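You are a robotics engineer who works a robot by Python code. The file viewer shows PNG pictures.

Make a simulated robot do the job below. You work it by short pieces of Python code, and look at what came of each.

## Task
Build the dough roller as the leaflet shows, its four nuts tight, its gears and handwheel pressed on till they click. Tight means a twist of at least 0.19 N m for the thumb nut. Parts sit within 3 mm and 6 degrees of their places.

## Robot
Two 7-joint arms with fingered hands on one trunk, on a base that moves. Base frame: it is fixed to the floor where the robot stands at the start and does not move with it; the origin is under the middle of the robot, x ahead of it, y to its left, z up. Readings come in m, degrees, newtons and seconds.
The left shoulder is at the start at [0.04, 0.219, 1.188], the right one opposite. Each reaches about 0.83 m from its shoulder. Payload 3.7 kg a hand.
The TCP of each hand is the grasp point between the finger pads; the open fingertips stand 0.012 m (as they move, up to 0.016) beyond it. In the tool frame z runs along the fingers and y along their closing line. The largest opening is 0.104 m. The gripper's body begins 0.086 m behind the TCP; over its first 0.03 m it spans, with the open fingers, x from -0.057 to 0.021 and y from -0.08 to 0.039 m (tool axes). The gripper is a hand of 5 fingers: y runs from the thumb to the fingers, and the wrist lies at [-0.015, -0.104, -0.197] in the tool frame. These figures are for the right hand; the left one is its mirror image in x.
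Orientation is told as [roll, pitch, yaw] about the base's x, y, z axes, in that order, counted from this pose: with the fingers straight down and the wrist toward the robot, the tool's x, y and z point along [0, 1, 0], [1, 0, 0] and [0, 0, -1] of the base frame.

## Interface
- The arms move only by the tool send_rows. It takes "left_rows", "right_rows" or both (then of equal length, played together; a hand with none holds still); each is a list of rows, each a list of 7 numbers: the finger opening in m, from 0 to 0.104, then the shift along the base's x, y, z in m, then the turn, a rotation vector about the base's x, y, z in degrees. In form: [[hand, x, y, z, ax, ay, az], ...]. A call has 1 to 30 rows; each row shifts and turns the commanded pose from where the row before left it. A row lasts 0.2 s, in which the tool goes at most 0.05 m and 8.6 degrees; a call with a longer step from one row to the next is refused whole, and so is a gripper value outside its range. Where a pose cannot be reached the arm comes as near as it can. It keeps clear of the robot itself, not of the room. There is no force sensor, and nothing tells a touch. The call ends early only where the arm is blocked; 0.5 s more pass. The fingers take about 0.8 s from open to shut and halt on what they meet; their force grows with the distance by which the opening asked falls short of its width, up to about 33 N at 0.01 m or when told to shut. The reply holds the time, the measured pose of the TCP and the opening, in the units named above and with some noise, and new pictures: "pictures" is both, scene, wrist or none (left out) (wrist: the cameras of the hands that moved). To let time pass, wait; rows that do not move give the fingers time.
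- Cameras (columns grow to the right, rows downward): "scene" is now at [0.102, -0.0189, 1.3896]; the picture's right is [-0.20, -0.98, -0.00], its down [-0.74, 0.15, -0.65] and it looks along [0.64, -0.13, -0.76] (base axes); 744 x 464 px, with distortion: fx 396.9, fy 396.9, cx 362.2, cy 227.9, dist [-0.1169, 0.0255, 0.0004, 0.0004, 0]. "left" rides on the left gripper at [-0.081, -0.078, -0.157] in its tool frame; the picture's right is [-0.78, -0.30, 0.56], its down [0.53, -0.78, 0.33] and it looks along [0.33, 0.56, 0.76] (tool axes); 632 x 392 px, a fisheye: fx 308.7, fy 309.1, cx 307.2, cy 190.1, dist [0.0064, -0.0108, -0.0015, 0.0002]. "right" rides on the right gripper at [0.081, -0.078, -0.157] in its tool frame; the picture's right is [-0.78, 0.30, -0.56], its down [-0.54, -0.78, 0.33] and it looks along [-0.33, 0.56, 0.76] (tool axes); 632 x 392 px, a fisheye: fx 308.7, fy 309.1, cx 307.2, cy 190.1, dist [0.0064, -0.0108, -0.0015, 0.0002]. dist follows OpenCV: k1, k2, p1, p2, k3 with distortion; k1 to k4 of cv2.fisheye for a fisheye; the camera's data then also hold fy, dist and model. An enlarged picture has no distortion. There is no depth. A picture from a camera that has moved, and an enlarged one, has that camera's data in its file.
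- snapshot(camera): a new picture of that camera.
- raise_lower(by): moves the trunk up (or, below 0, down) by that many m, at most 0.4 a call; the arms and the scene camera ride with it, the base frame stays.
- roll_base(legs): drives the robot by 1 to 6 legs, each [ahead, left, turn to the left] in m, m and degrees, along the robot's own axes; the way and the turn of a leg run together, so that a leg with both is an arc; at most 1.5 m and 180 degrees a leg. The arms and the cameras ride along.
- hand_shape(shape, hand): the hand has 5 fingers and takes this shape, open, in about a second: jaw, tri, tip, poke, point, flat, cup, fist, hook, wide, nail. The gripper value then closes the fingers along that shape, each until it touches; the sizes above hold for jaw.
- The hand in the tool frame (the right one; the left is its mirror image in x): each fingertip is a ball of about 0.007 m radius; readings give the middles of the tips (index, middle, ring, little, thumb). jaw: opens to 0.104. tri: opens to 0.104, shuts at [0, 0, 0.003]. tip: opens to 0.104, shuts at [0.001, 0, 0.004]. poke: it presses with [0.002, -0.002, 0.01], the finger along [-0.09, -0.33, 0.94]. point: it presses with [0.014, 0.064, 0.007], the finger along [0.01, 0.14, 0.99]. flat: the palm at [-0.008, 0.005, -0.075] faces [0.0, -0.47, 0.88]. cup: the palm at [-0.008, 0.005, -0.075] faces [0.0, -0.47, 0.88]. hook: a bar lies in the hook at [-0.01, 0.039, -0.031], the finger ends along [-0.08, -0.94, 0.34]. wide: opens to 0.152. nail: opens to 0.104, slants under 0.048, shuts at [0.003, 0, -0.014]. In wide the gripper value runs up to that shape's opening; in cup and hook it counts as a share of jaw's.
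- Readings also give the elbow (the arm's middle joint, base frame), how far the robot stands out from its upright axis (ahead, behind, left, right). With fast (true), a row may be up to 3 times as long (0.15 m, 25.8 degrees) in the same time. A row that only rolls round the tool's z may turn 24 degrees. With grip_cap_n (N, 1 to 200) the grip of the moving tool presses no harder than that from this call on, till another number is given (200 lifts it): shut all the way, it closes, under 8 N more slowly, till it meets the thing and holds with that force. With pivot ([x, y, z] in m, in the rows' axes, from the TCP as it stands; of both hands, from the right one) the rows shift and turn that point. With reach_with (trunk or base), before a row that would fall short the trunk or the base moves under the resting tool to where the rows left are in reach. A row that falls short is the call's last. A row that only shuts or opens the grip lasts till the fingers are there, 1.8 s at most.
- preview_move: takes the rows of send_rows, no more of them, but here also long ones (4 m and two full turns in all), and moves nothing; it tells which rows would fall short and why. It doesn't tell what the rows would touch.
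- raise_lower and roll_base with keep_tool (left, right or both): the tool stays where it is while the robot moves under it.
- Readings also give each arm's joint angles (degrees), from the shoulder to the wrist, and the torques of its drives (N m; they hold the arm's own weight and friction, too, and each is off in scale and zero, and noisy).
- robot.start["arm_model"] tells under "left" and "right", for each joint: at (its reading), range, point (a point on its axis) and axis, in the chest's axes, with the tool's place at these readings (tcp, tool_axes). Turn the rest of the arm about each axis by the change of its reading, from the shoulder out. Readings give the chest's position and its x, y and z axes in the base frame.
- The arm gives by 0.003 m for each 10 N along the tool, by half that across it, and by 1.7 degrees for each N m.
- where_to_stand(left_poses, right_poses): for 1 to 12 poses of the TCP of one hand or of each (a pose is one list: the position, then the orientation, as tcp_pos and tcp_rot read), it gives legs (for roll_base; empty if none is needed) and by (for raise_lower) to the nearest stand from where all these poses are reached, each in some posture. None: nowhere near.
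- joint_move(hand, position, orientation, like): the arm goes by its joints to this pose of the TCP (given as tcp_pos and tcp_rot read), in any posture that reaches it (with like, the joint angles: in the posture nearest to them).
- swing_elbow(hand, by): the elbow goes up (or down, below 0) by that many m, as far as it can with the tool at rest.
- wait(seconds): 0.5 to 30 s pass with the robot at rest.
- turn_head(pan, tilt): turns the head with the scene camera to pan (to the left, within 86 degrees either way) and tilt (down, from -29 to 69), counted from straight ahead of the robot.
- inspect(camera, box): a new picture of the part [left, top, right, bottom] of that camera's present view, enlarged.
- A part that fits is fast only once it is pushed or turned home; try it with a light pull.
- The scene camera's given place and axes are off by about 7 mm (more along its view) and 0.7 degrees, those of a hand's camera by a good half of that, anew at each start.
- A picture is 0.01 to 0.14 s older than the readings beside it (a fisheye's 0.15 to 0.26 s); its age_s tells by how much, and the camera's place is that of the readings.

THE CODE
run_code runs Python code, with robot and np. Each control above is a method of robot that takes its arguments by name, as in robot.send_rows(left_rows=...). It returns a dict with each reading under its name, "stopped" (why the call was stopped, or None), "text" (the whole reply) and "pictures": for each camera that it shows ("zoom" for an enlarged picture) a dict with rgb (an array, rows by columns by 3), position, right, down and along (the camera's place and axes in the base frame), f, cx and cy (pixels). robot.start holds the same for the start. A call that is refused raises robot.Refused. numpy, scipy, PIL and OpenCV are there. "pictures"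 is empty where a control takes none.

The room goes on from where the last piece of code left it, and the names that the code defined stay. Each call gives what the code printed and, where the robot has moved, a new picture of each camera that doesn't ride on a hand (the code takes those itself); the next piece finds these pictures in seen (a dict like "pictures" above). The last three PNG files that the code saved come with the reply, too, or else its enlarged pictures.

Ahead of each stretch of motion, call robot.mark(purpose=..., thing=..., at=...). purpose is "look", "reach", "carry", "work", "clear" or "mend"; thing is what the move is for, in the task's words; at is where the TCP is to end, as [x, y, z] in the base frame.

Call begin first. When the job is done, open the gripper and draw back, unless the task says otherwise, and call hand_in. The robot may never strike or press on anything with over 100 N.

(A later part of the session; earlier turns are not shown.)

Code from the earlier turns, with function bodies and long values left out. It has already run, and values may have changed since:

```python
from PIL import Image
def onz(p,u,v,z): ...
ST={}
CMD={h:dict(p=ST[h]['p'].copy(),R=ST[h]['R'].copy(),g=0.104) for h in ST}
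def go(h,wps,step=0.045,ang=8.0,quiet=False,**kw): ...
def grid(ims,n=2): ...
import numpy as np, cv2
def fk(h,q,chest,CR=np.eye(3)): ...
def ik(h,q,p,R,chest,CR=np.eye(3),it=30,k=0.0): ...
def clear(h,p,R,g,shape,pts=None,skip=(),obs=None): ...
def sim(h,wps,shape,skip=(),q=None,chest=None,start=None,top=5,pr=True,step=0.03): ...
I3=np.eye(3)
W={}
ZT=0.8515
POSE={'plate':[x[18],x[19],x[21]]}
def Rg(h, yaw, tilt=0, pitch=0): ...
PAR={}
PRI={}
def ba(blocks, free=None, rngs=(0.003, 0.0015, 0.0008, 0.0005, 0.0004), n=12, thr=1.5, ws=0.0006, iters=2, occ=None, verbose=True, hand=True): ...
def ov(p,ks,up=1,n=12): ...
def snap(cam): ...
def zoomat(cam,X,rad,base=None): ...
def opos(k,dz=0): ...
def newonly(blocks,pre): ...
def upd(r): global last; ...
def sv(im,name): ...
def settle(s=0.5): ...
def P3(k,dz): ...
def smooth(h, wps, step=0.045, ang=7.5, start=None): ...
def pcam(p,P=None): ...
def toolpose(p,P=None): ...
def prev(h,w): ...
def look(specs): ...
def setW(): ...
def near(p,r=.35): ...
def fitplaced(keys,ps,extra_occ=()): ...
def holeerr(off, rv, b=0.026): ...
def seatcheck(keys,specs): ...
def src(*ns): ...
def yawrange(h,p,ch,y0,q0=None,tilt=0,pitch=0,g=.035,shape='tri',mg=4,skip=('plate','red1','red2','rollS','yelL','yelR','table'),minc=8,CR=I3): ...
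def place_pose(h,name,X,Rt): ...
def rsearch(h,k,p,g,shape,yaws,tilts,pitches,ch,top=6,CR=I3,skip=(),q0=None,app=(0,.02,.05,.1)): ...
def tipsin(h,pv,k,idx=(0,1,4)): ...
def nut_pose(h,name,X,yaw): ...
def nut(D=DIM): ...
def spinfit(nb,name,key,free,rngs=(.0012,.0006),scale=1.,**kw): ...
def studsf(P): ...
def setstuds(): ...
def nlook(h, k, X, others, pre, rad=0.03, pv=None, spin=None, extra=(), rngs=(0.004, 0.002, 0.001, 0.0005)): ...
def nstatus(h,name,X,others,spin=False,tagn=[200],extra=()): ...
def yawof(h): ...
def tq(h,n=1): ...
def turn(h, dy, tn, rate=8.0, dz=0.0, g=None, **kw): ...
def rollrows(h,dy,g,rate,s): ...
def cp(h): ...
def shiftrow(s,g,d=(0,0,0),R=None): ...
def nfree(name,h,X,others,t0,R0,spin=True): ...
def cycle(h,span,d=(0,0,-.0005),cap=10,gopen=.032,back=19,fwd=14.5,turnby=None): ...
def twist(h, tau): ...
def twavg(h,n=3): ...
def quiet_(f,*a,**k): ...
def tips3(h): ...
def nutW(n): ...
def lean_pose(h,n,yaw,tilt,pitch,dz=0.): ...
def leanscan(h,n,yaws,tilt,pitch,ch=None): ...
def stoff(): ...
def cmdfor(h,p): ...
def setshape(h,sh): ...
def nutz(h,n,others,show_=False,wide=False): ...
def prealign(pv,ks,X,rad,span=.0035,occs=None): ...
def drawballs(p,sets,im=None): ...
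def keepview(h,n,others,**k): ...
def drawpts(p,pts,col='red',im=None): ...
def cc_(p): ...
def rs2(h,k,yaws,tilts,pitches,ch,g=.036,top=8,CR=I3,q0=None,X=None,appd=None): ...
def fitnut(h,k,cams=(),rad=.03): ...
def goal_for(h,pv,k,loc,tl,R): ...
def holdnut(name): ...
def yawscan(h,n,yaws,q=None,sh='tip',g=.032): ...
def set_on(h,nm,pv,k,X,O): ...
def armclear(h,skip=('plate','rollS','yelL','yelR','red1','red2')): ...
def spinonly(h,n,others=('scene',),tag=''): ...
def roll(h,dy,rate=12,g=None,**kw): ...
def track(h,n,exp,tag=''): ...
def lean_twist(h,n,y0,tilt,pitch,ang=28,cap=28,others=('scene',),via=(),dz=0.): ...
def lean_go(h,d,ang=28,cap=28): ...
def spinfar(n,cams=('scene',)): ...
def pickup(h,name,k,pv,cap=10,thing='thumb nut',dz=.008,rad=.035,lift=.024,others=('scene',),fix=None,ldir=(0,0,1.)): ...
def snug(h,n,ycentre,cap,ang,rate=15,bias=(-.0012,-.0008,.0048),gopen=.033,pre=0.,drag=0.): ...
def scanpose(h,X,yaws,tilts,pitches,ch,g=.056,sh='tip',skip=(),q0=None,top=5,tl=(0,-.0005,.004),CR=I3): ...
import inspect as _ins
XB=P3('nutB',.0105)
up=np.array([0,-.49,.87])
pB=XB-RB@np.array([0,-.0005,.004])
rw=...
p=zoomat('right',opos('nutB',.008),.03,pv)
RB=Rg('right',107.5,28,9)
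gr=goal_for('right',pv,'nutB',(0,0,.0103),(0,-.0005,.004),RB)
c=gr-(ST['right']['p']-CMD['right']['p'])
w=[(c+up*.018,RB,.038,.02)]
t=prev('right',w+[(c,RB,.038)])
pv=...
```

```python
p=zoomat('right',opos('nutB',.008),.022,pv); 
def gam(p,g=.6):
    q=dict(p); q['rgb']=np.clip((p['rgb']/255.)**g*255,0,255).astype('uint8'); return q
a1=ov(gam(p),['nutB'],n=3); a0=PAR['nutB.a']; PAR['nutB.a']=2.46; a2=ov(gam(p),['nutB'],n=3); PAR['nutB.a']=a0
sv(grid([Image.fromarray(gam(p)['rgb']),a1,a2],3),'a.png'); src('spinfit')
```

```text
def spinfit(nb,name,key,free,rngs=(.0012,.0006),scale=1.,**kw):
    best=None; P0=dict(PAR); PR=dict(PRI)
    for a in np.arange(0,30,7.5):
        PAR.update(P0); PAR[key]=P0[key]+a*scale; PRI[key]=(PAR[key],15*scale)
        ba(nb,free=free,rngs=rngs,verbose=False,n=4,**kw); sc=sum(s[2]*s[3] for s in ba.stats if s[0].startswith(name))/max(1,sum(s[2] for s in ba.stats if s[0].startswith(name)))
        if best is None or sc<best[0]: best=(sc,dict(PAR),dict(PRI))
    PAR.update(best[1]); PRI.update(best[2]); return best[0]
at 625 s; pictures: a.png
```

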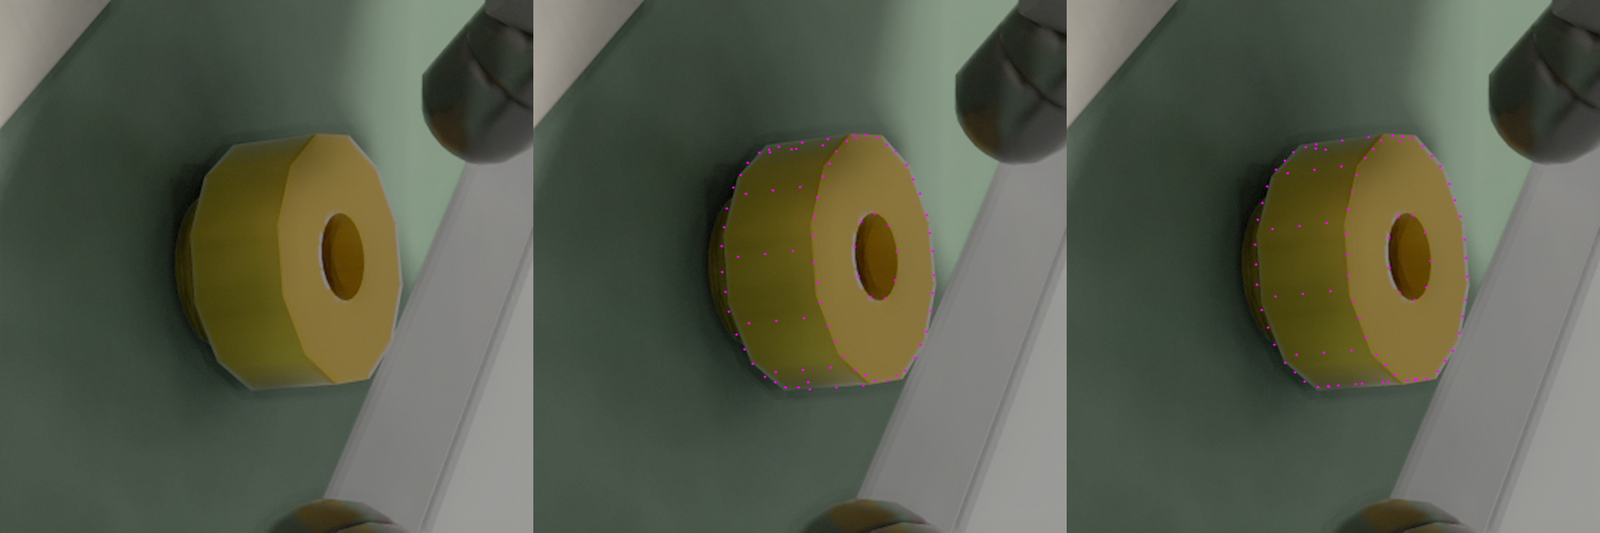

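```python
PAR['nutB.a']=2.46; PRI['nutB.a']=(2.46,2)
def refit(h,k,cams=(),rad=.03):
    B,ps,nb=look([(c,opos(k,.008),rad,[k]) for c in(h,)+tuple(cams)])
    fr=lambda m:m.startswith(k+'.') or (m.startswith('v(') and newonly(nb,[])(m))
    ba(nb,free=fr,rngs=(.004,.002,.001,.0005),n=5); tp,tR=toolpose(B[h]); print([round(PAR[k+q],4) for q in('.x','.y','.a')],'in tool',(tR.T@(opos(k,.0105)-tp)*1000).round(1)); return B[h],ps
pv,ps=refit('right','nutB')
RB=Rg('right',107.5,28,7)
gr=goal_for('right',pv,'nutB',(0,0,.011),(0.0005,-.0005,.004),RB); c=gr-(ST['right']['p']-CMD['right']['p']); print(gr,c)
w=[(c,RB,.036,.01)]
q,end,o,e=sim('right',[(gr,RB,.036)],'tip',skip=('nutB',),top=6); t=prev('right',w); print(t)
if t.startswith('every'):
    r=go('right',w); r=settle(); print(last['right_joint angles'],last['chest position']); print(armclear('right',skip=('nutB',)))
    pv,ps=refit('right','nutB'); sv(grid([ov(gam(ps[0]),['nutB'],n=3),Image.fromarray(gam(pv)['rgb'])],2),'a.png'); print(tips3('right'))
```

```text
[('nutB', 'right', 126, 0.17)]
[0.8484, 0.1088, 2.3378] in tool [ 5.7  5.9 20.8]
[0.8478 0.1087 0.8719] [0.8502 0.1098 0.8678]
right n 1 ikerr 0.000 q [  68.   -5.  -57.   27.   97.  -57. -105.] elbow [ 0.54 -0.15  1.08] [(1, 'table', 'thumbtip', 0), (8, 'board', 'palm', 0), (18, 'nut@FL', 'forearm', 0), (19, 'gusset', 'index', 0), (19, 'plate', 'forearm', 0), (30, 'rollS', 'forearm', 0)]
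every row is in reach
left [0.5383 0.1527 1.2117] [  0.1  -0.2 -40.1] gap 0.0492 err [-1.7  2.7  1.7]
right [0.8481 0.1071 0.8748] [-28.   -6.9 107.7] gap 0.0357 err [-2.1 -2.7  7. ]
[69.1, -6.1, -56.5, 23.9, 96.7, -58.1, -106.5] [0.2064, 0.0211, 1.1876]
[(3, 'table', 'thumbtip'), (8, 'board', 'palm')]
[('nutB', 'right', 130, 0.17)]
[0.8491, 0.1076, 2.8351] in tool [ 2.3 -1.3  7.2]
[[0.0004, 0.0252, 0.0032], [-0.0089, -0.0044, -0.0469], [-0.0007, -0.0277, 0.0023]]
at 626 s; pictures: scene, a.png
```

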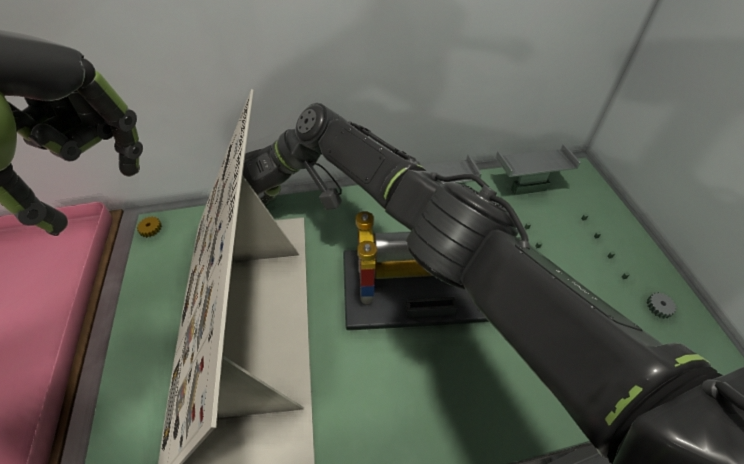

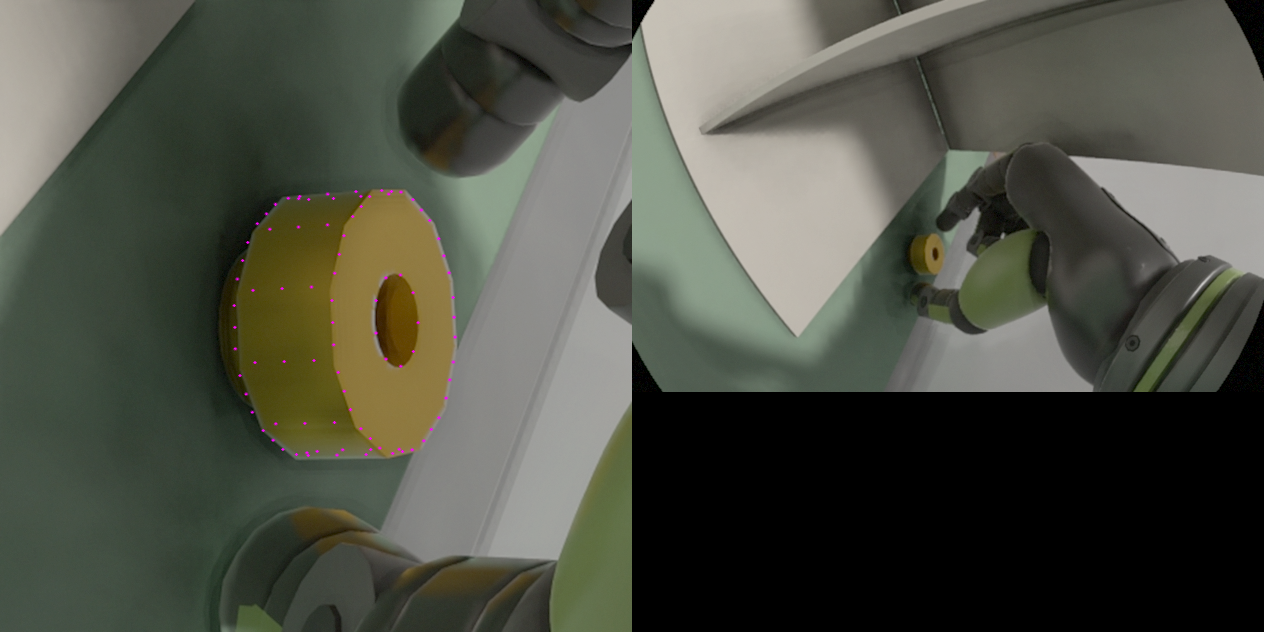

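```python
print(tq('right'))
pl=snap('left'); z1=zoomat('left',np.array([.66,-.08,1.02]),.09,pl); z2=zoomat('scene',np.array([.83,.08,.88]),.04); z3=zoomat('right',ST['right']['p']+ST['right']['R']@np.array([0,-.028,.003]),.025)
sv(grid([Image.fromarray(gam(x)['rgb']) for x in(pl,z1,z2,z3)],2),'a.png')
```

```text
[15.99 -3.27  1.62  2.04  0.61  0.21  0.12]
at 626 s; pictures: a.png
```

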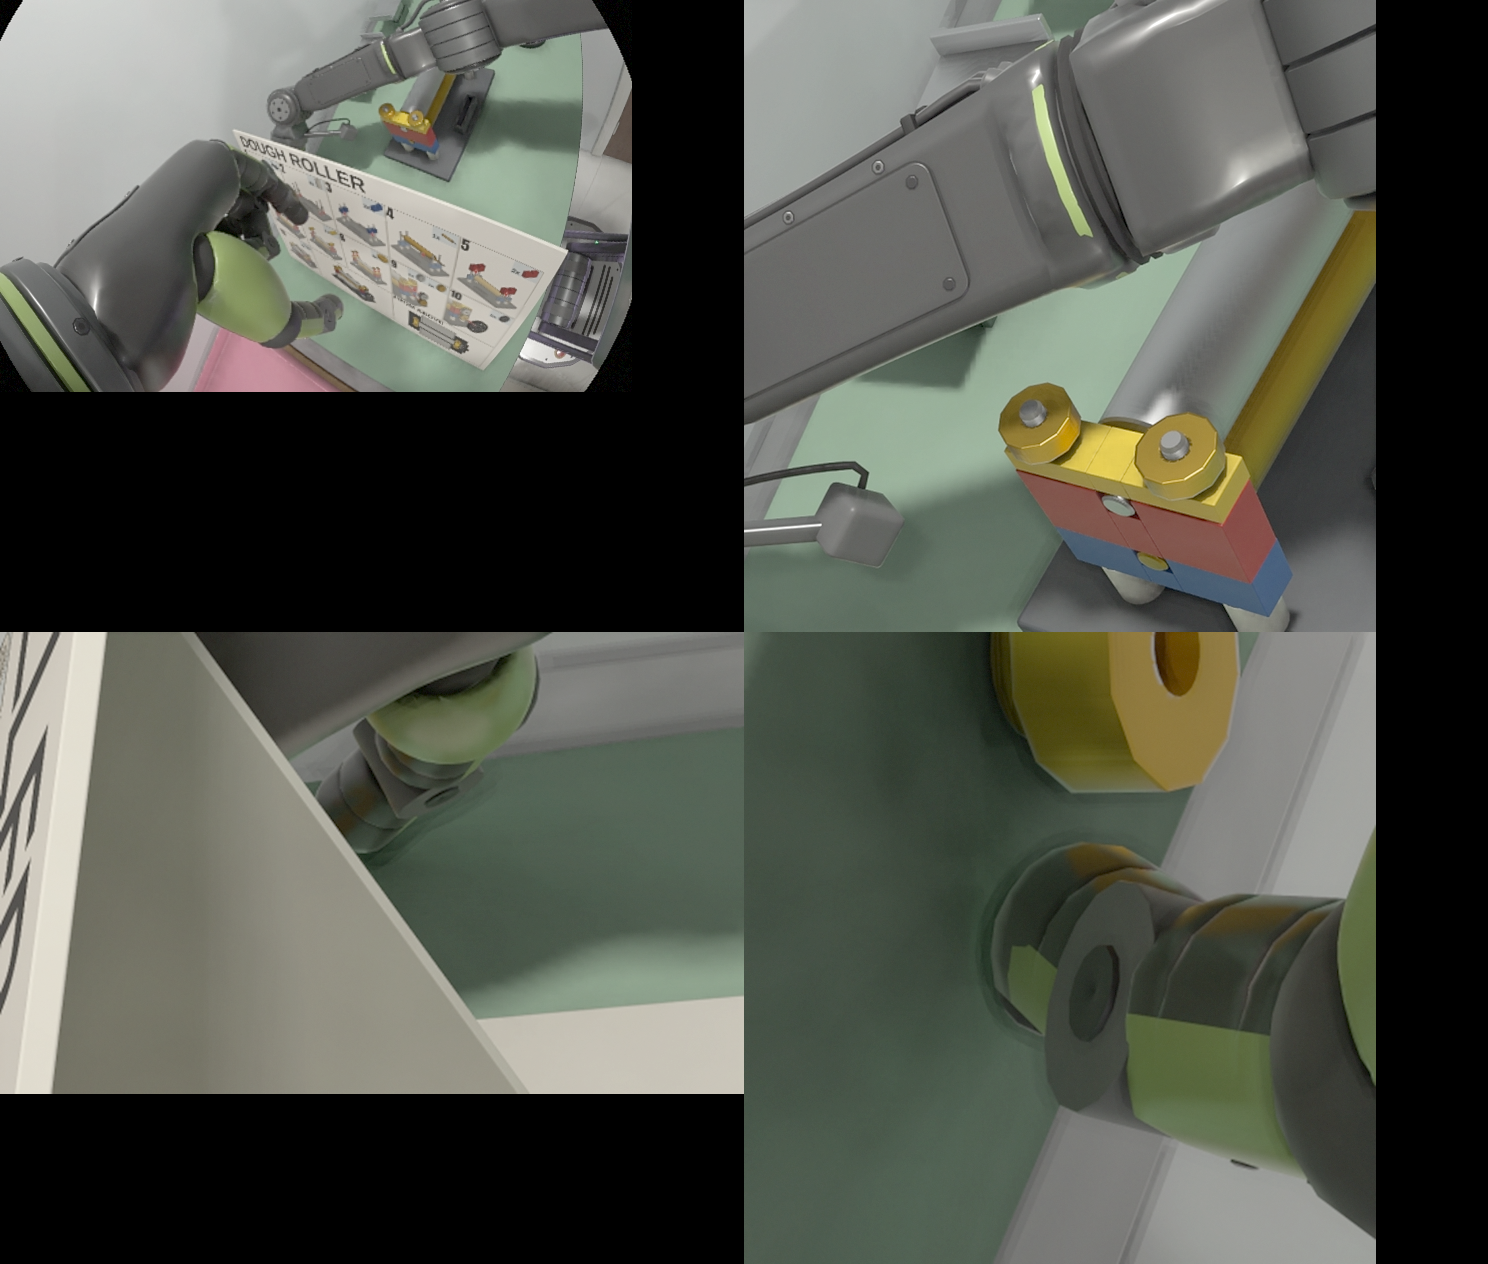

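```python
tp,tR=toolpose(pv); d=tR@np.array([1.8,-.8,2.6])/1000; print(d*1000); p0=ST['right']['p'].copy()
r=go('right',[(CMD['right']['p']+d,None,None)],quiet=True); r=settle(); print(((ST['right']['p']-p0)*1000).round(1),tq('right'),tips3('right'),last['right_joint angles'])
pv,ps=refit('right','nutB'); sv(grid([ov(gam(ps[0]),['nutB'],n=3)],1),'a.png')
```

```text
[-0.2171 -0.5232 -3.2123]
[ 0.5 -2.3 -0.7] [13.04 -3.32  0.72  0.66  0.24  0.1   0.15] [[0.0004, 0.0252, 0.0032], [-0.0089, -0.0044, -0.0469], [-0.0008, -0.0257, 0.0033]] [70.2, -5.5, -62.8, 23.7, 103.1, -56.6, -107.0]
[('nutB', 'right', 131, 0.17)]
[0.8479, 0.1082, 2.7554] in tool [ 2.4 -0.   5.9]
at 627 s; pictures: scene, a.png
```

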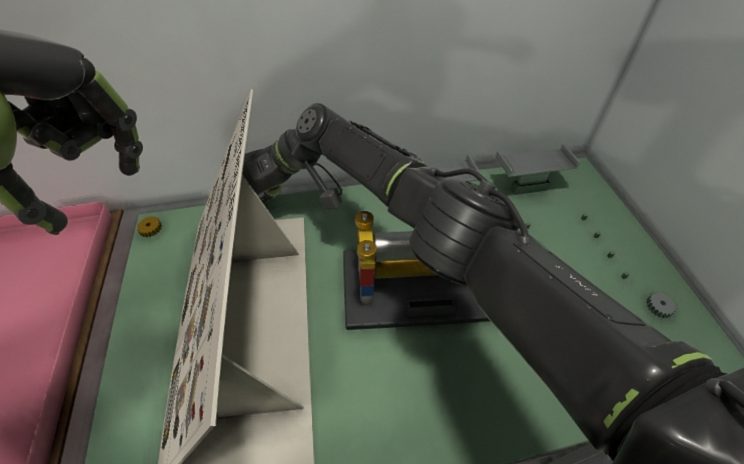

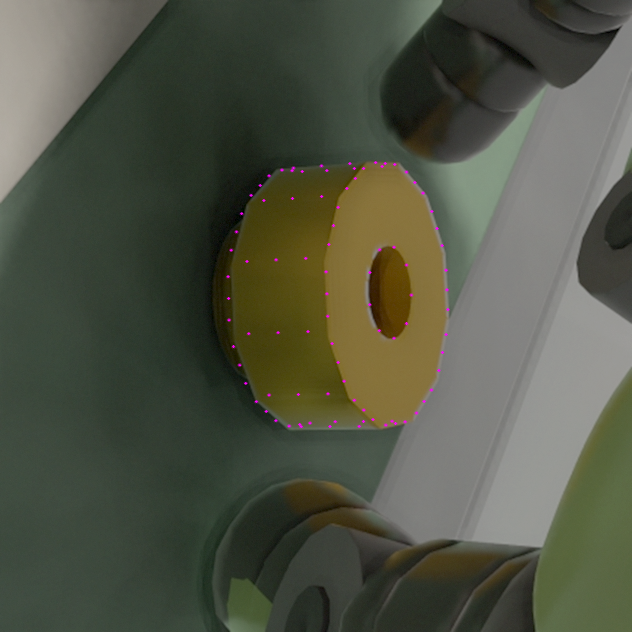

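```python
r=go('right',[(CMD['right']['p']+[0,.0008,.0045],None,None)],quiet=True); print(tq('right'),ST['right']['p'])
pv,ps=refit('right','nutB')
res=pickup('right','nB_0','nutB',pv,cap=10,lift=.03,others=(),ldir=(0,-.35,.94)); print(ST['right'])
```

```text
[14.87 -2.46  1.55  1.95  0.47  0.24  0.19] [0.85   0.1084 0.8749]
[('nutB', 'right', 132, 0.16)]
[0.8491, 0.1087, 2.6884] in tool [ 3.7 -1.5  6.3]
shut [[0.0022, 0.0077, 0.0026], [-0.0073, -0.0043, -0.0509], [-0.0001, -0.0088, 0.0022]]
[[0.0018, 0.0046, 0.0042], [-0.0079, -0.0028, -0.0535], [-0.0011, -0.006, 0.0035]]
[ 8.5788 -2.655  15.4808]
[('nB_0@632.0', 'right', 132, 0.28)]
in hand [ 1.7387 -3.0672 11.9076] [ 2.4647  1.8046 -1.2176] gap 0.0
{'p': array([0.849 , 0.0986, 0.8996]), 'R': array([[-0.8585, -0.3051,  0.4122],
       [-0.2174,  0.9445,  0.2463],
       [-0.4644,  0.1219, -0.8772]]), 'g': 0.0, 'tips': array([[ 0.0018,  0.0046,  0.0042],
       [-0.0079, -0.0028, -0.0535],
       [-0.0249, -0.0053, -0.0611],
       [-0.0364, -0.0074, -0.0665],
       [-0.0011, -0.006 ,  0.0035]])}
at 632 s; pictures: scene, 2307_zoom.png, 2312_zoom.png
```

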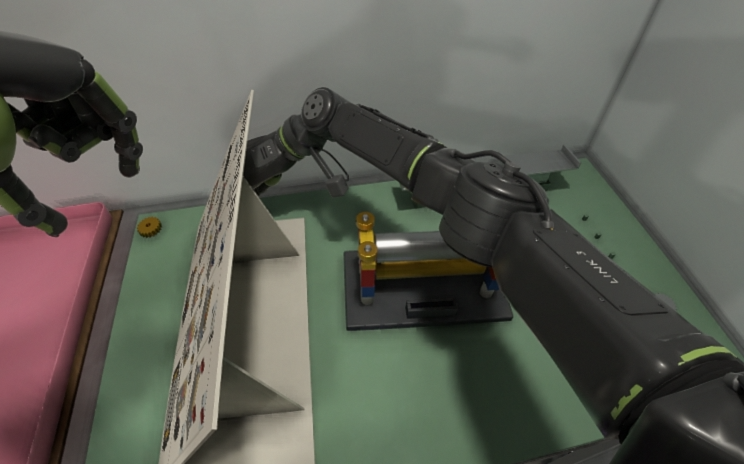

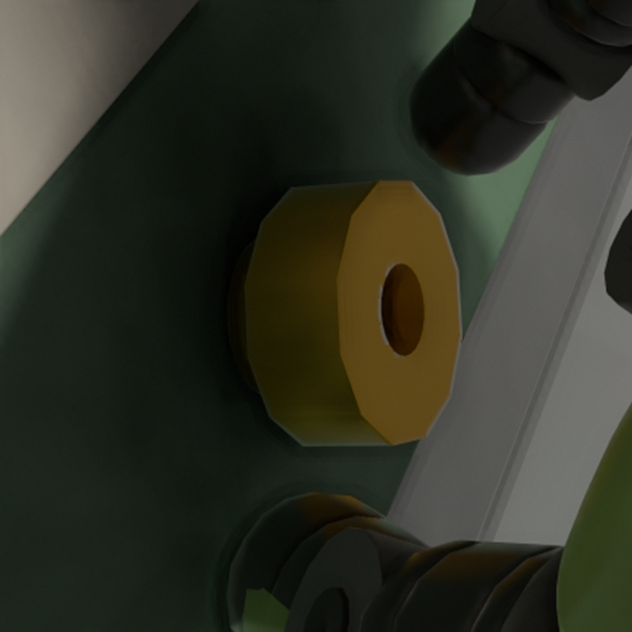

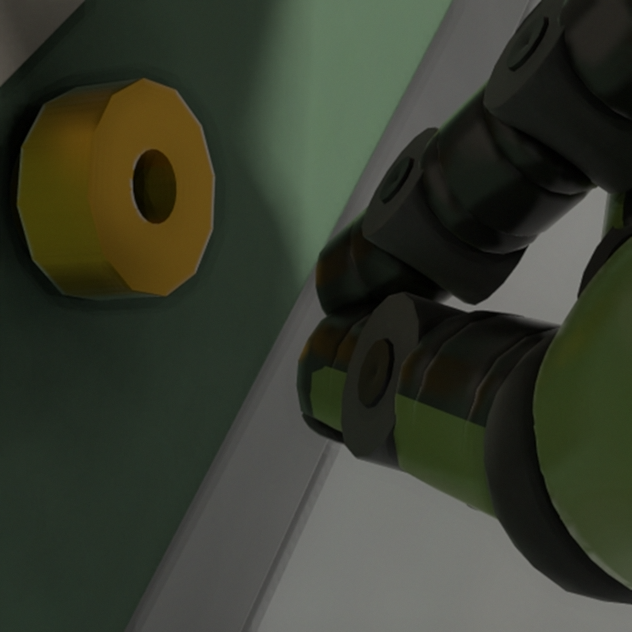

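```python
pv=snap('right'); z=zoomat('right',opos('nutB',.008)+[-.01,0,0],.05,pv); sv(grid([Image.fromarray(gam(pv)['rgb']),ov(gam(z),['nutB'],n=3)],2),'a.png'); print(z['rgb'].shape)
```

```text
(632, 632, 3)
at 634 s; pictures: a.png
```

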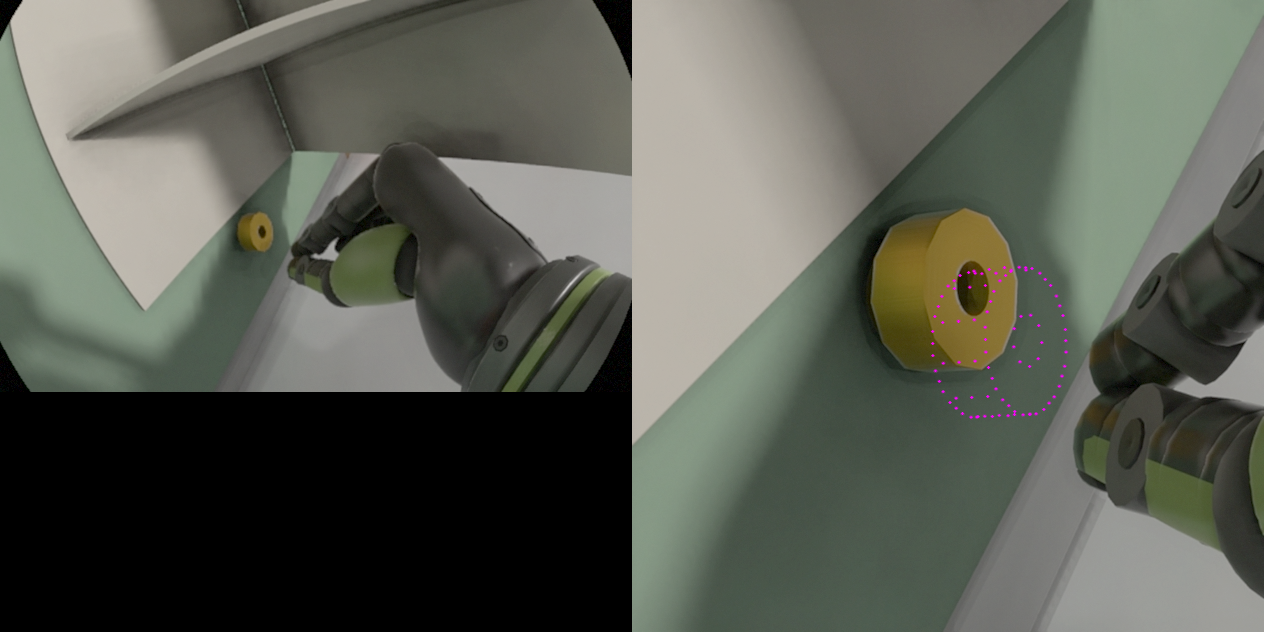

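```python
X=onz(z,972-632,288,ZT+.0156); print(X)
PAR['nutB.x'],PAR['nutB.y']=X[0],X[1]
for m in('nutB.x','nutB.y'): PRI[m]=(PAR[m],.004)
PRI['nutB.a']=(PAR['nutB.a'],15)
pv=fitnut('right','nutB'); POSE['nutB'][:2]=[PAR['nutB.x'],PAR['nutB.y']]; setW()
p=zoomat('right',opos('nutB',.008),.05,pv)
g_=W['gusset']; cs=[g_[1]+g_[2]@np.array([x,y,z_]) for x in(.42,) for y in np.linspace(-.189,0,20) for z_ in (0,.004)]
im=ov(gam(p),['nutB'],n=3); sv(drawpts(p,cs,im=im),'a.png'); print(cs[0],cs[20],cs[-1])
```

```text
[0.8357 0.0997 0.8718]
[('nutB', 'right', 126, 0.12)]
[0.8326, 0.1019, 7.2235] in tool [27.8  4.7 23.2]
[0.8087 0.0179 0.8562] [0.8149 0.1172 0.8562] [0.8205 0.2066 0.8602]
at 637 s; pictures: a.png
```

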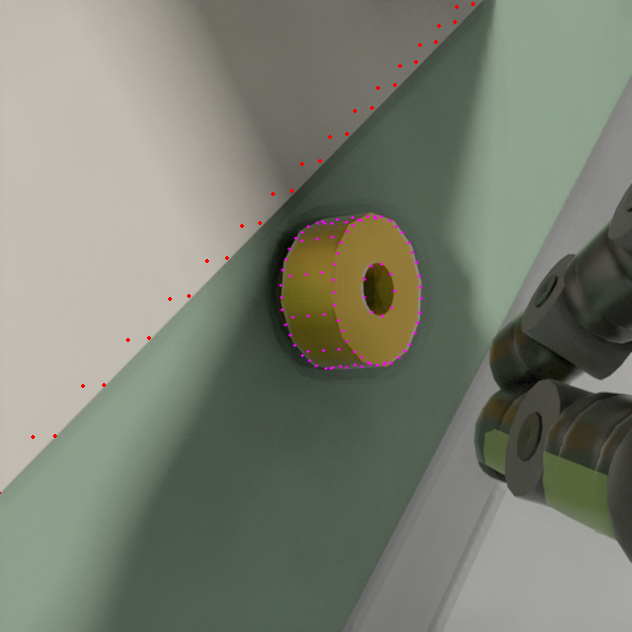

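```python
XB=P3('nutB',.0103); ch=np.array(last['chest position']); out=[]; obs={q:v for q,v in near(XB).items() if q not in('nutB','table')}
for y in range(-30,181,10):
    for t in (-50,-40,-30,-20,-10,0,10,15,20,25,30,35,40,50):
        for pi in (-5,0,4,8):
            R=Rg('right',y,t,pi); p=XB-R@np.array([0,-.0005,.004]); c=[k for k in clear('right',p,R,.036,'tip',obs=obs) if not(k[1]=='gusset' and 'tip' in k[2])]
            if c[0][0]<3: continue
            q,e=ik('right',np.array(last['right_joint angles']),p,R,ch,I3,it=50)
            c=[k for k in clear('right',p,R,.036,'tip',fk('right',q,ch,I3)[2],('nutB','table')) if not(k[1]=='gusset' and 'tip' in k[2])]
            out.append((c[0][0],y,t,pi,round(e*1000,1),np.round(q).tolist(),c[:2]))
for o in sorted([o for o in out if o[4]<1],key=lambda o:-min(o[0],12)+1.*abs(o[3])+.05*abs(o[2]))[:14]: print(o)
print()
for o in sorted([o for o in out if o[4]>=1],key=lambda o:-min(o[0],12)+1.*abs(o[3])+.05*abs(o[2])+.1*o[4])[:8]: print(o)
```

```text
(18, 10, -40, 0, np.float64(0.0), [79.0, 12.0, -108.0, 57.0, 102.0, -15.0, 42.0], [(18, 'nut@FL', 'forearm'), (19, 'board', 'camera')])
(17, 130, 40, 0, np.float64(0.1), [69.0, -0.0, -70.0, 30.0, 114.0, -62.0, -133.0], [(17, 'board', 'little'), (23, 'nut@FL', 'forearm')])
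(17, 140, 50, 0, np.float64(0.2), [70.0, -6.0, -62.0, 11.0, 119.0, -72.0, -159.0], [(17, 'nut@FL', 'forearm'), (21, 'plate', 'forearm')])
(11, 130, 35, 0, np.float64(0.1), [73.0, -8.0, -70.0, 15.0, 115.0, -69.0, -135.0], [(11, 'board', 'little'), (31, 'plate', 'forearm')])
(11, 120, 40, 0, np.float64(0.0), [67.0, 7.0, -74.0, 46.0, 109.0, -49.0, -115.0], [(11, 'board', 'palm'), (18, 'red1', 'camera')])
(15, 120, 40, 4, np.float64(0.0), [66.0, 6.0, -71.0, 43.0, 112.0, -51.0, -119.0], [(15, 'board', 'palm'), (17, 'nut@NR', 'upper')])
(20, 130, 40, 4, np.float64(0.1), [70.0, -3.0, -67.0, 22.0, 117.0, -66.0, -138.0], [(20, 'board', 'little'), (22, 'nut@FL', 'forearm')])
(11, 120, 35, 4, np.float64(0.0), [69.0, 2.0, -72.0, 36.0, 113.0, -56.0, -118.0], [(11, 'board', 'palm'), (23, 'nut@FL', 'forearm')])
(7, 0, -40, 0, np.float64(0.1), [97.0, -1.0, -147.0, 65.0, 155.0, 8.0, 32.0], [(7, 'board', 'camera'), (10, 'nut@FL', 'forearm')])
(12, 10, -40, -5, np.float64(0.2), [77.0, 10.0, -101.0, 53.0, 105.0, -24.0, 37.0], [(12, 'board', 'camera'), (17, 'backwall', 'palm')])
(7, 20, -40, 0, np.float64(0.0), [71.0, 9.0, -88.0, 45.0, 113.0, -31.0, 8.0], [(7, 'backwall', 'palm'), (24, 'nut@FL', 'forearm')])
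(9, 70, 0, 4, np.float64(0.0), [75.0, -4.0, -84.0, 29.0, 108.0, -50.0, -51.0], [(9, 'board', 'palm'), (18, 'backwall', 'little')])
(13, 130, 40, -5, np.float64(0.0), [70.0, 2.0, -73.0, 37.0, 110.0, -58.0, -128.0], [(13, 'board', 'little'), (25, 'nut@FL', 'forearm')])
(12, 10, -50, -5, np.float64(0.2), [70.0, 12.0, -90.0, 50.0, 116.0, -24.0, 22.0], [(12, 'plate', 'forearm'), (14, 'nut@NR', 'forearm')])

(22, 140, 40, 0, np.float64(13.3), [71.0, -5.0, -66.0, 18.0, 113.0, -73.0, -145.0], [(22, 'board', 'little'), (27, 'nut@FL', 'forearm')])
(16, 140, 35, 0, np.float64(21.4), [73.0, -6.0, -69.0, 17.0, 114.0, -75.0, -141.0], [(16, 'board', 'little'), (21, 'backwall', 'flange')])
(17, 150, 50, 0, np.float64(27.5), [72.0, -10.0, -51.0, 2.0, 106.0, -83.0, -168.0], [(17, 'backwall', 'flange'), (19, 'nut@FL', 'forearm')])
(14, 130, 35, 4, np.float64(5.3), [72.0, -7.0, -68.0, 14.0, 117.0, -70.0, -136.0], [(14, 'board', 'little'), (28, 'nut@FL', 'forearm')])
(19, 140, 40, -5, np.float64(2.6), [74.0, -11.0, -69.0, 8.0, 115.0, -73.0, -151.0], [(19, 'board', 'little'), (32, 'plate', 'forearm')])
(14, 140, 50, 4, np.float64(8.8), [71.0, -10.0, -53.0, 3.0, 113.0, -77.0, -162.0], [(14, 'nut@FL', 'forearm'), (17, 'plate', 'forearm')])
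(9, 140, 30, 0, np.float64(31.3), [76.0, -14.0, -71.0, 2.0, 115.0, -80.0, -143.0], [(9, 'board', 'little'), (12, 'backwall', 'flange')])
(13, 140, 35, -5, np.float64(12.1), [74.0, -7.0, -71.0, 17.0, 112.0, -73.0, -141.0], [(13, 'board', 'little'), (33, 'backwall', 'flange')])
at 637 s; pictures: none, as the robot has not moved
```

```python
out=[]
for y in range(44,90,4):
    for t in (-20,-15,-10,-5,0,5,10):
        for pi in (0,2,4):
            R=Rg('right',y,t,pi); p=XB-R@np.array([0,-.0005,.004]); q,e=ik('right',np.array([75,-4,-84,29,108,-50,-51.]),p,R,ch,I3,it=40)
            if e>.001: continue
            c=[k for k in clear('right',p,R,.036,'tip',fk('right',q,ch,I3)[2],('nutB','table'))]
            out.append((c[0][0],y,t,pi,np.round(q).tolist(),c[:3]))
for o in sorted(out,key=lambda o:-min(o[0],12)+1.*abs(o[3])+.1*abs(o[2]))[:12]: print(o)
p=zoomat('right',opos('nutB',.008),.018,pv); a0=PAR['nutB.a']; ims=[Image.fromarray(gam(p)['rgb'])]
for a in(7.2,14,21): PAR['nutB.a']=a; ims.append(ov(gam(p),['nutB'],n=2))
PAR['nutB.a']=a0; sv(grid(ims,2),'a.png')
```

```text
(7, 76, 0, 4, [77.0, -13.0, -79.0, 8.0, 113.0, -59.0, -69.0], [(7, 'gusset', 'thumbtip'), (8, 'board', 'palm'), (19, 'backwall', 'little')])
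(4, 72, 0, 2, [76.0, -8.0, -83.0, 20.0, 109.0, -54.0, -56.0], [(4, 'gusset', 'camera'), (8, 'board', 'palm'), (17, 'backwall', 'little')])
(6, 72, 0, 4, [76.0, -5.0, -83.0, 25.0, 109.0, -52.0, -55.0], [(6, 'gusset', 'thumbtip'), (9, 'board', 'palm'), (18, 'backwall', 'little')])
(4, 68, -5, 4, [76.0, -11.0, -80.0, 12.0, 113.0, -57.0, -58.0], [(4, 'gusset', 'thumbtip'), (11, 'backwall', 'little'), (17, 'board', 'palm')])
(2, 72, 5, 2, [77.0, -2.0, -88.0, 35.0, 104.0, -47.0, -47.0], [(2, 'board', 'palm'), (3, 'gusset', 'camera'), (24, 'backwall', 'little')])
(0, 76, 5, 0, [77.0, -6.0, -86.0, 27.0, 106.0, -52.0, -55.0], [(0, 'board', 'palm'), (3, 'gusset', 'camera'), (25, 'backwall', 'little')])
(-1, 72, 0, 0, [77.0, -12.0, -83.0, 13.0, 109.0, -57.0, -59.0], [(-1, 'gusset', 'camera'), (7, 'board', 'palm'), (16, 'backwall', 'little')])
(4, 88, 10, 4, [75.0, -4.0, -81.0, 27.0, 110.0, -54.0, -74.0], [(4, 'board', 'palm'), (11, 'gusset', 'indextip'), (35, 'backwall', 'little')])
(3, 68, 5, 4, [77.0, 1.0, -90.0, 42.0, 101.0, -42.0, -39.0], [(3, 'gusset', 'camera'), (4, 'board', 'palm'), (25, 'backwall', 'little')])
(3, 72, 5, 4, [76.0, -0.0, -87.0, 38.0, 104.0, -46.0, -47.0], [(3, 'board', 'palm'), (6, 'gusset', 'thumbtip'), (25, 'backwall', 'little')])
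(1, 76, 5, 2, [76.0, -4.0, -85.0, 30.0, 106.0, -51.0, -55.0], [(1, 'board', 'palm'), (8, 'gusset', 'thumbtip'), (26, 'backwall', 'little')])
(3, 76, 5, 4, [75.0, -2.0, -84.0, 32.0, 107.0, -49.0, -56.0], [(3, 'board', 'palm'), (7, 'gusset', 'thumbtip'), (26, 'backwall', 'little')])
at 639 s; pictures: a.png
```

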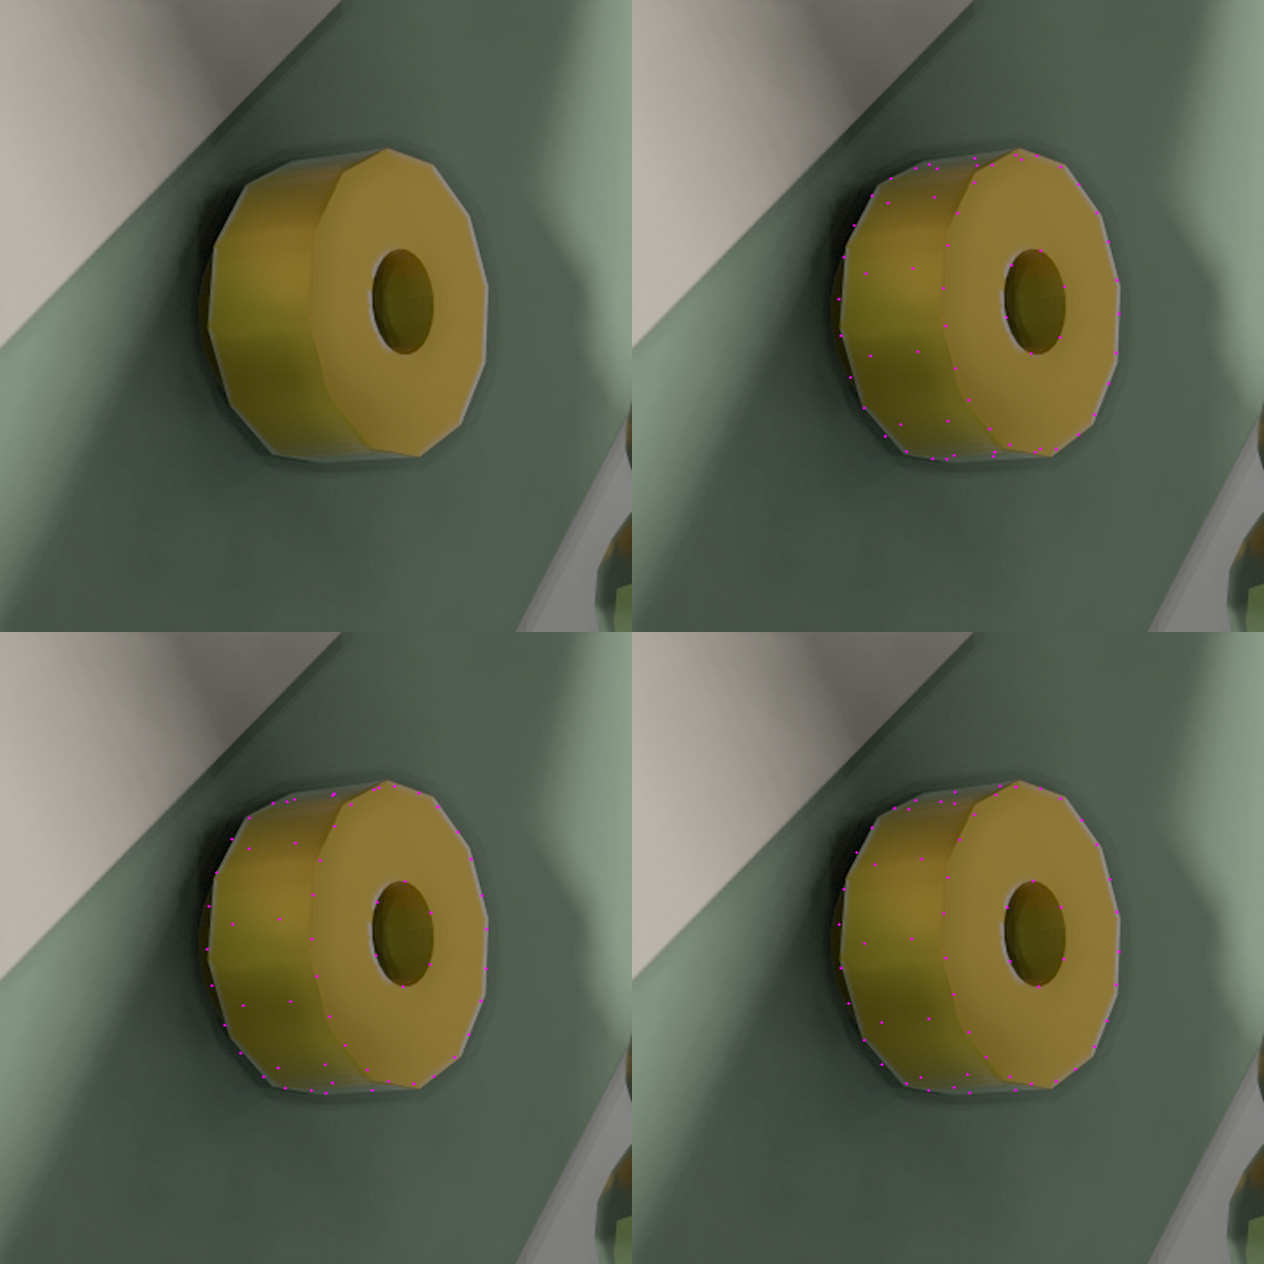

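```python
PAR['nutB.a']=26.; PRI['nutB.a']=(26.,2); pv,ps=refit('right','nutB'); POSE['nutB'][:2]=[PAR['nutB.x'],PAR['nutB.y']]; setW(); XB=P3('nutB',.0103)
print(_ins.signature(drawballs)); 
tp,tR=toolpose(pv); z=zoomat('right',tp,.025,pv); T=np.array(last['right_fingertips'])
def ballpts(p,C,r=.007,n=40):
    d=C-pcam(p)['position'] if isinstance(pcam(p),dict) else C-p['position']; d=d/np.linalg.norm(d); a=np.cross(d,[0,0,1.]); a/=np.linalg.norm(a); b=np.cross(d,a)
    return [C+r*(a*np.cos(t)+b*np.sin(t)) for t in np.linspace(0,2*np.pi,n,endpoint=False)]
sv(drawpts(z,ballpts(z,tp+tR@T[0])+ballpts(z,tp+tR@T[4]),im=Image.fromarray(gam(z,.5)['rgb'])),'a.png')
R2=Rg('right',71,0,4); p2=XB-R2@np.array([0,-.0005,.004])
for a in(0,.01,.02,.03,.05,.08): print(a,clear('right',p2+up*a,R2,.036,'tip',skip=('nutB',))[:4])
p0=CMD['right']['p']
w=smooth('right',[(p2+up*.045+[.004,-.005,0],Rg('right',88,12,6),.036),(p2+up*.02,R2,.036)])
q,end,o,e=sim('right',w+[(p2,R2,.036)],'tip',skip=(),top=8); print(len(w),prev('right',w+[(p2,R2,.036)]))
```

```text
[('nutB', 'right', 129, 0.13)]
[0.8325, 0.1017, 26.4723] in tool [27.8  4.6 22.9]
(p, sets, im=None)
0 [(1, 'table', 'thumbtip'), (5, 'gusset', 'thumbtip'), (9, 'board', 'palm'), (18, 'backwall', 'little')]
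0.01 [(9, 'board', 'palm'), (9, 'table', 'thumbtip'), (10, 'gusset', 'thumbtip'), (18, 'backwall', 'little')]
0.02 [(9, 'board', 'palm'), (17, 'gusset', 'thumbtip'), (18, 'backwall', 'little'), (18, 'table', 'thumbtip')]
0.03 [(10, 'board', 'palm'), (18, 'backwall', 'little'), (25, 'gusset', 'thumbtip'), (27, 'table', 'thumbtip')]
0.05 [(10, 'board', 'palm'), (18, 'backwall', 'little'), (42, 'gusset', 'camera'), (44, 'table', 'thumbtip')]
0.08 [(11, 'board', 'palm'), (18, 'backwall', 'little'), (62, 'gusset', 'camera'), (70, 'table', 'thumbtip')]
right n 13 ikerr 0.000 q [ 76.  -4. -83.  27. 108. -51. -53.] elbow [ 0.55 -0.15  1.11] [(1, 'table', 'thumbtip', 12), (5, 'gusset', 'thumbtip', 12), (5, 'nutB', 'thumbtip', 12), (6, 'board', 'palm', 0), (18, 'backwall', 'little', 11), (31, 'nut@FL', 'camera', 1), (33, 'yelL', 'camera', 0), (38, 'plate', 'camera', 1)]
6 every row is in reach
at 641 s; pictures: scene, a.png
```

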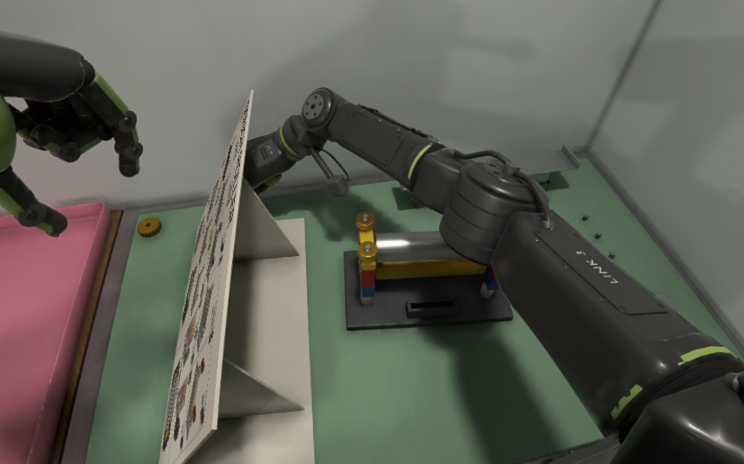

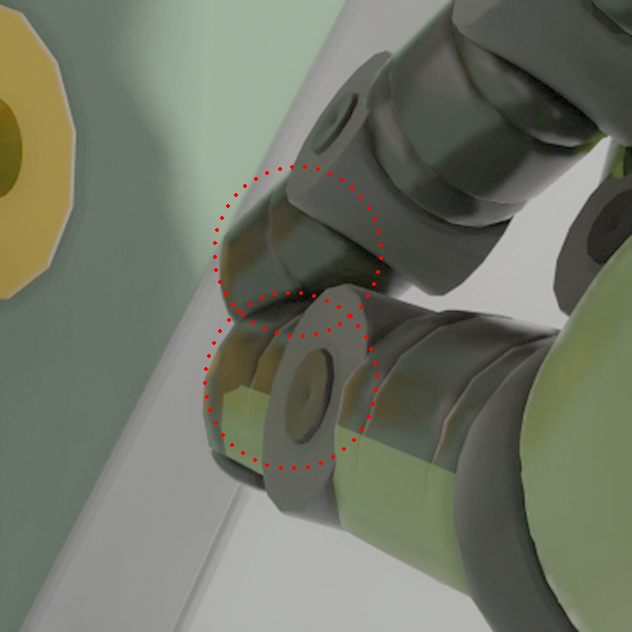

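```python
off=ST['right']['p']-CMD['right']['p']; print(off)
off=np.array([-.002,-.001,.003])
w=smooth('right',[(p2+up*.045+[.006,-.006,0]-off,Rg('right',88,12,6),.037),(p2+up*.018-off,R2,.037)])
robot.mark(purpose='mend',thing='thumb nut',at=p2.round(4).tolist())
r=go('right',w); r=settle(); print(last['right_joint angles'],tq('right')); print(armclear('right',skip=('nutB',)))
pv,ps=refit('right','nutB'); sv(grid([ov(gam(ps[0]),['nutB'],n=3),Image.fromarray(gam(pv)['rgb'])],2),'a.png'); print(tips3('right'))
```

```text
[-0.0009 -0.001   0.0024]
left [0.5408 0.1545 1.2108] [  0.   -0.1 -40.1] gap 0.0492 err [0.8 4.5 0.8]
right [0.834  0.0923 0.8862] [-0.1 -3.9 71.2] gap 0.0361 err [-0.5 -1.8  3. ]
[76.3, -1.9, -81.1, 31.7, 105.1, -52.7, -49.9] [19.35 -1.34  3.43  1.02  0.53  0.48  0.06]
[(10, 'board', 'palm'), (16, 'table', 'thumbtip')]
[('nutB', 'right', 131, 0.07)]
[0.8325, 0.102, 26.1219] in tool [ 4.   5.5 18.9]
[[0.0, 0.026, 0.0038], [-0.0077, -0.0028, -0.0478], [-0.0001, -0.0255, 0.003]]
at 643 s; pictures: scene, a.png
```

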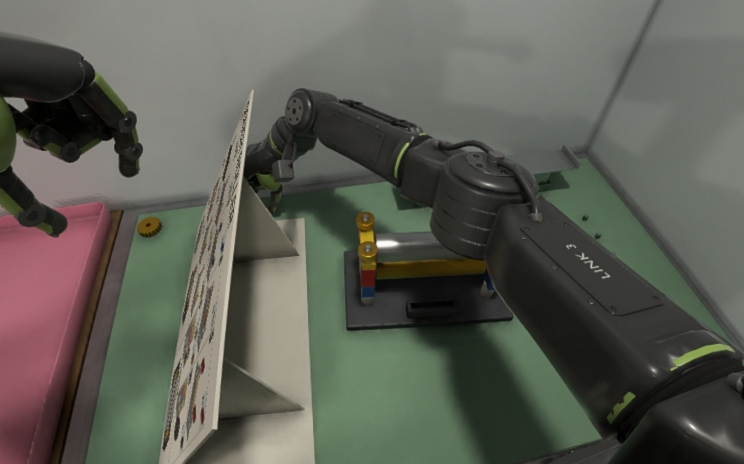

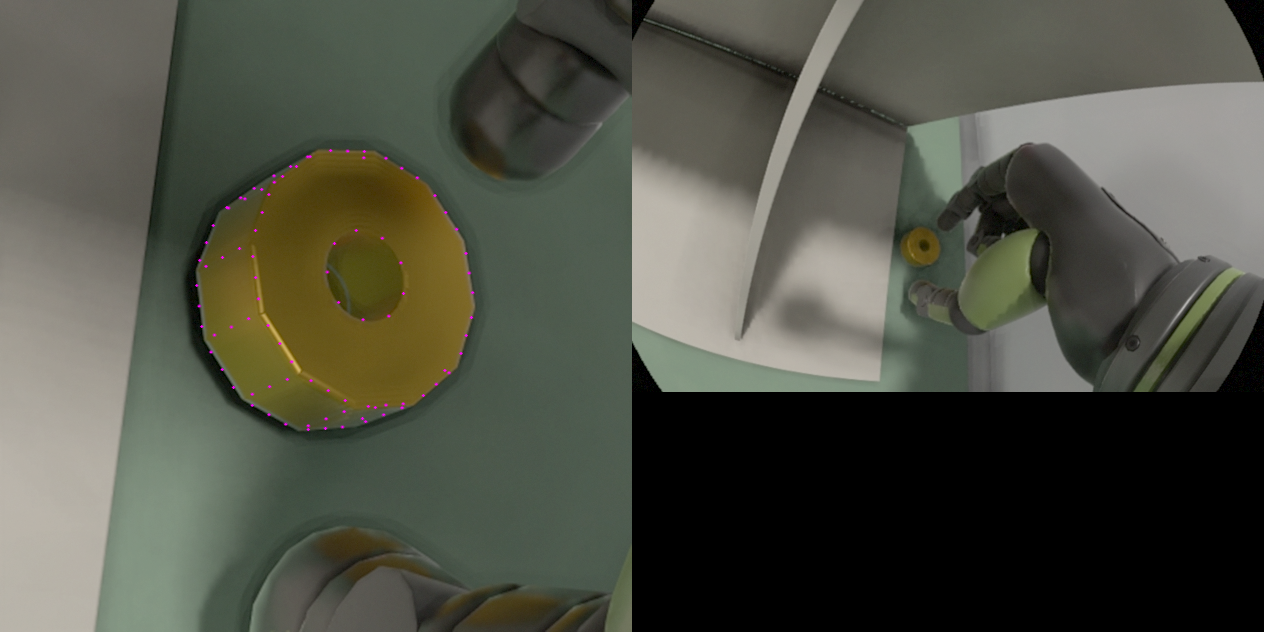

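```python
R2=Rg('right',71,0,3.5)
gr=goal_for('right',pv,'nutB',(0,0,.0103),(0.,-.0005,.004),R2); c=gr-(ST['right']['p']-CMD['right']['p']); print(gr,c)
r=go('right',[(c,R2,.037,.01)],quiet=True); r=settle(); print(ST['right']['p'],tq('right')); print(armclear('right',skip=('nutB',)))
pv,ps=refit('right','nutB'); sv(grid([ov(gam(ps[0]),['nutB'],n=3),Image.fromarray(gam(pv)['rgb'])],2),'a.png'); print(tips3('right'))
```

```text
[0.8325 0.1006 0.8713] [0.8331 0.102  0.8686]
[0.8307 0.1016 0.8732] [17.52 -2.12  2.28  0.46  0.39  0.37  0.09]
[(4, 'table', 'thumbtip'), (6, 'board', 'palm')]
[('nutB', 'right', 134, 0.09)]
[0.8322, 0.1, 25.7721] in tool [ 0.2 -1.2  5.4]
[[0.0, 0.026, 0.0038], [-0.0077, -0.0028, -0.0478], [-0.0003, -0.0265, 0.0034]]
at 645 s; pictures: scene, a.png
```

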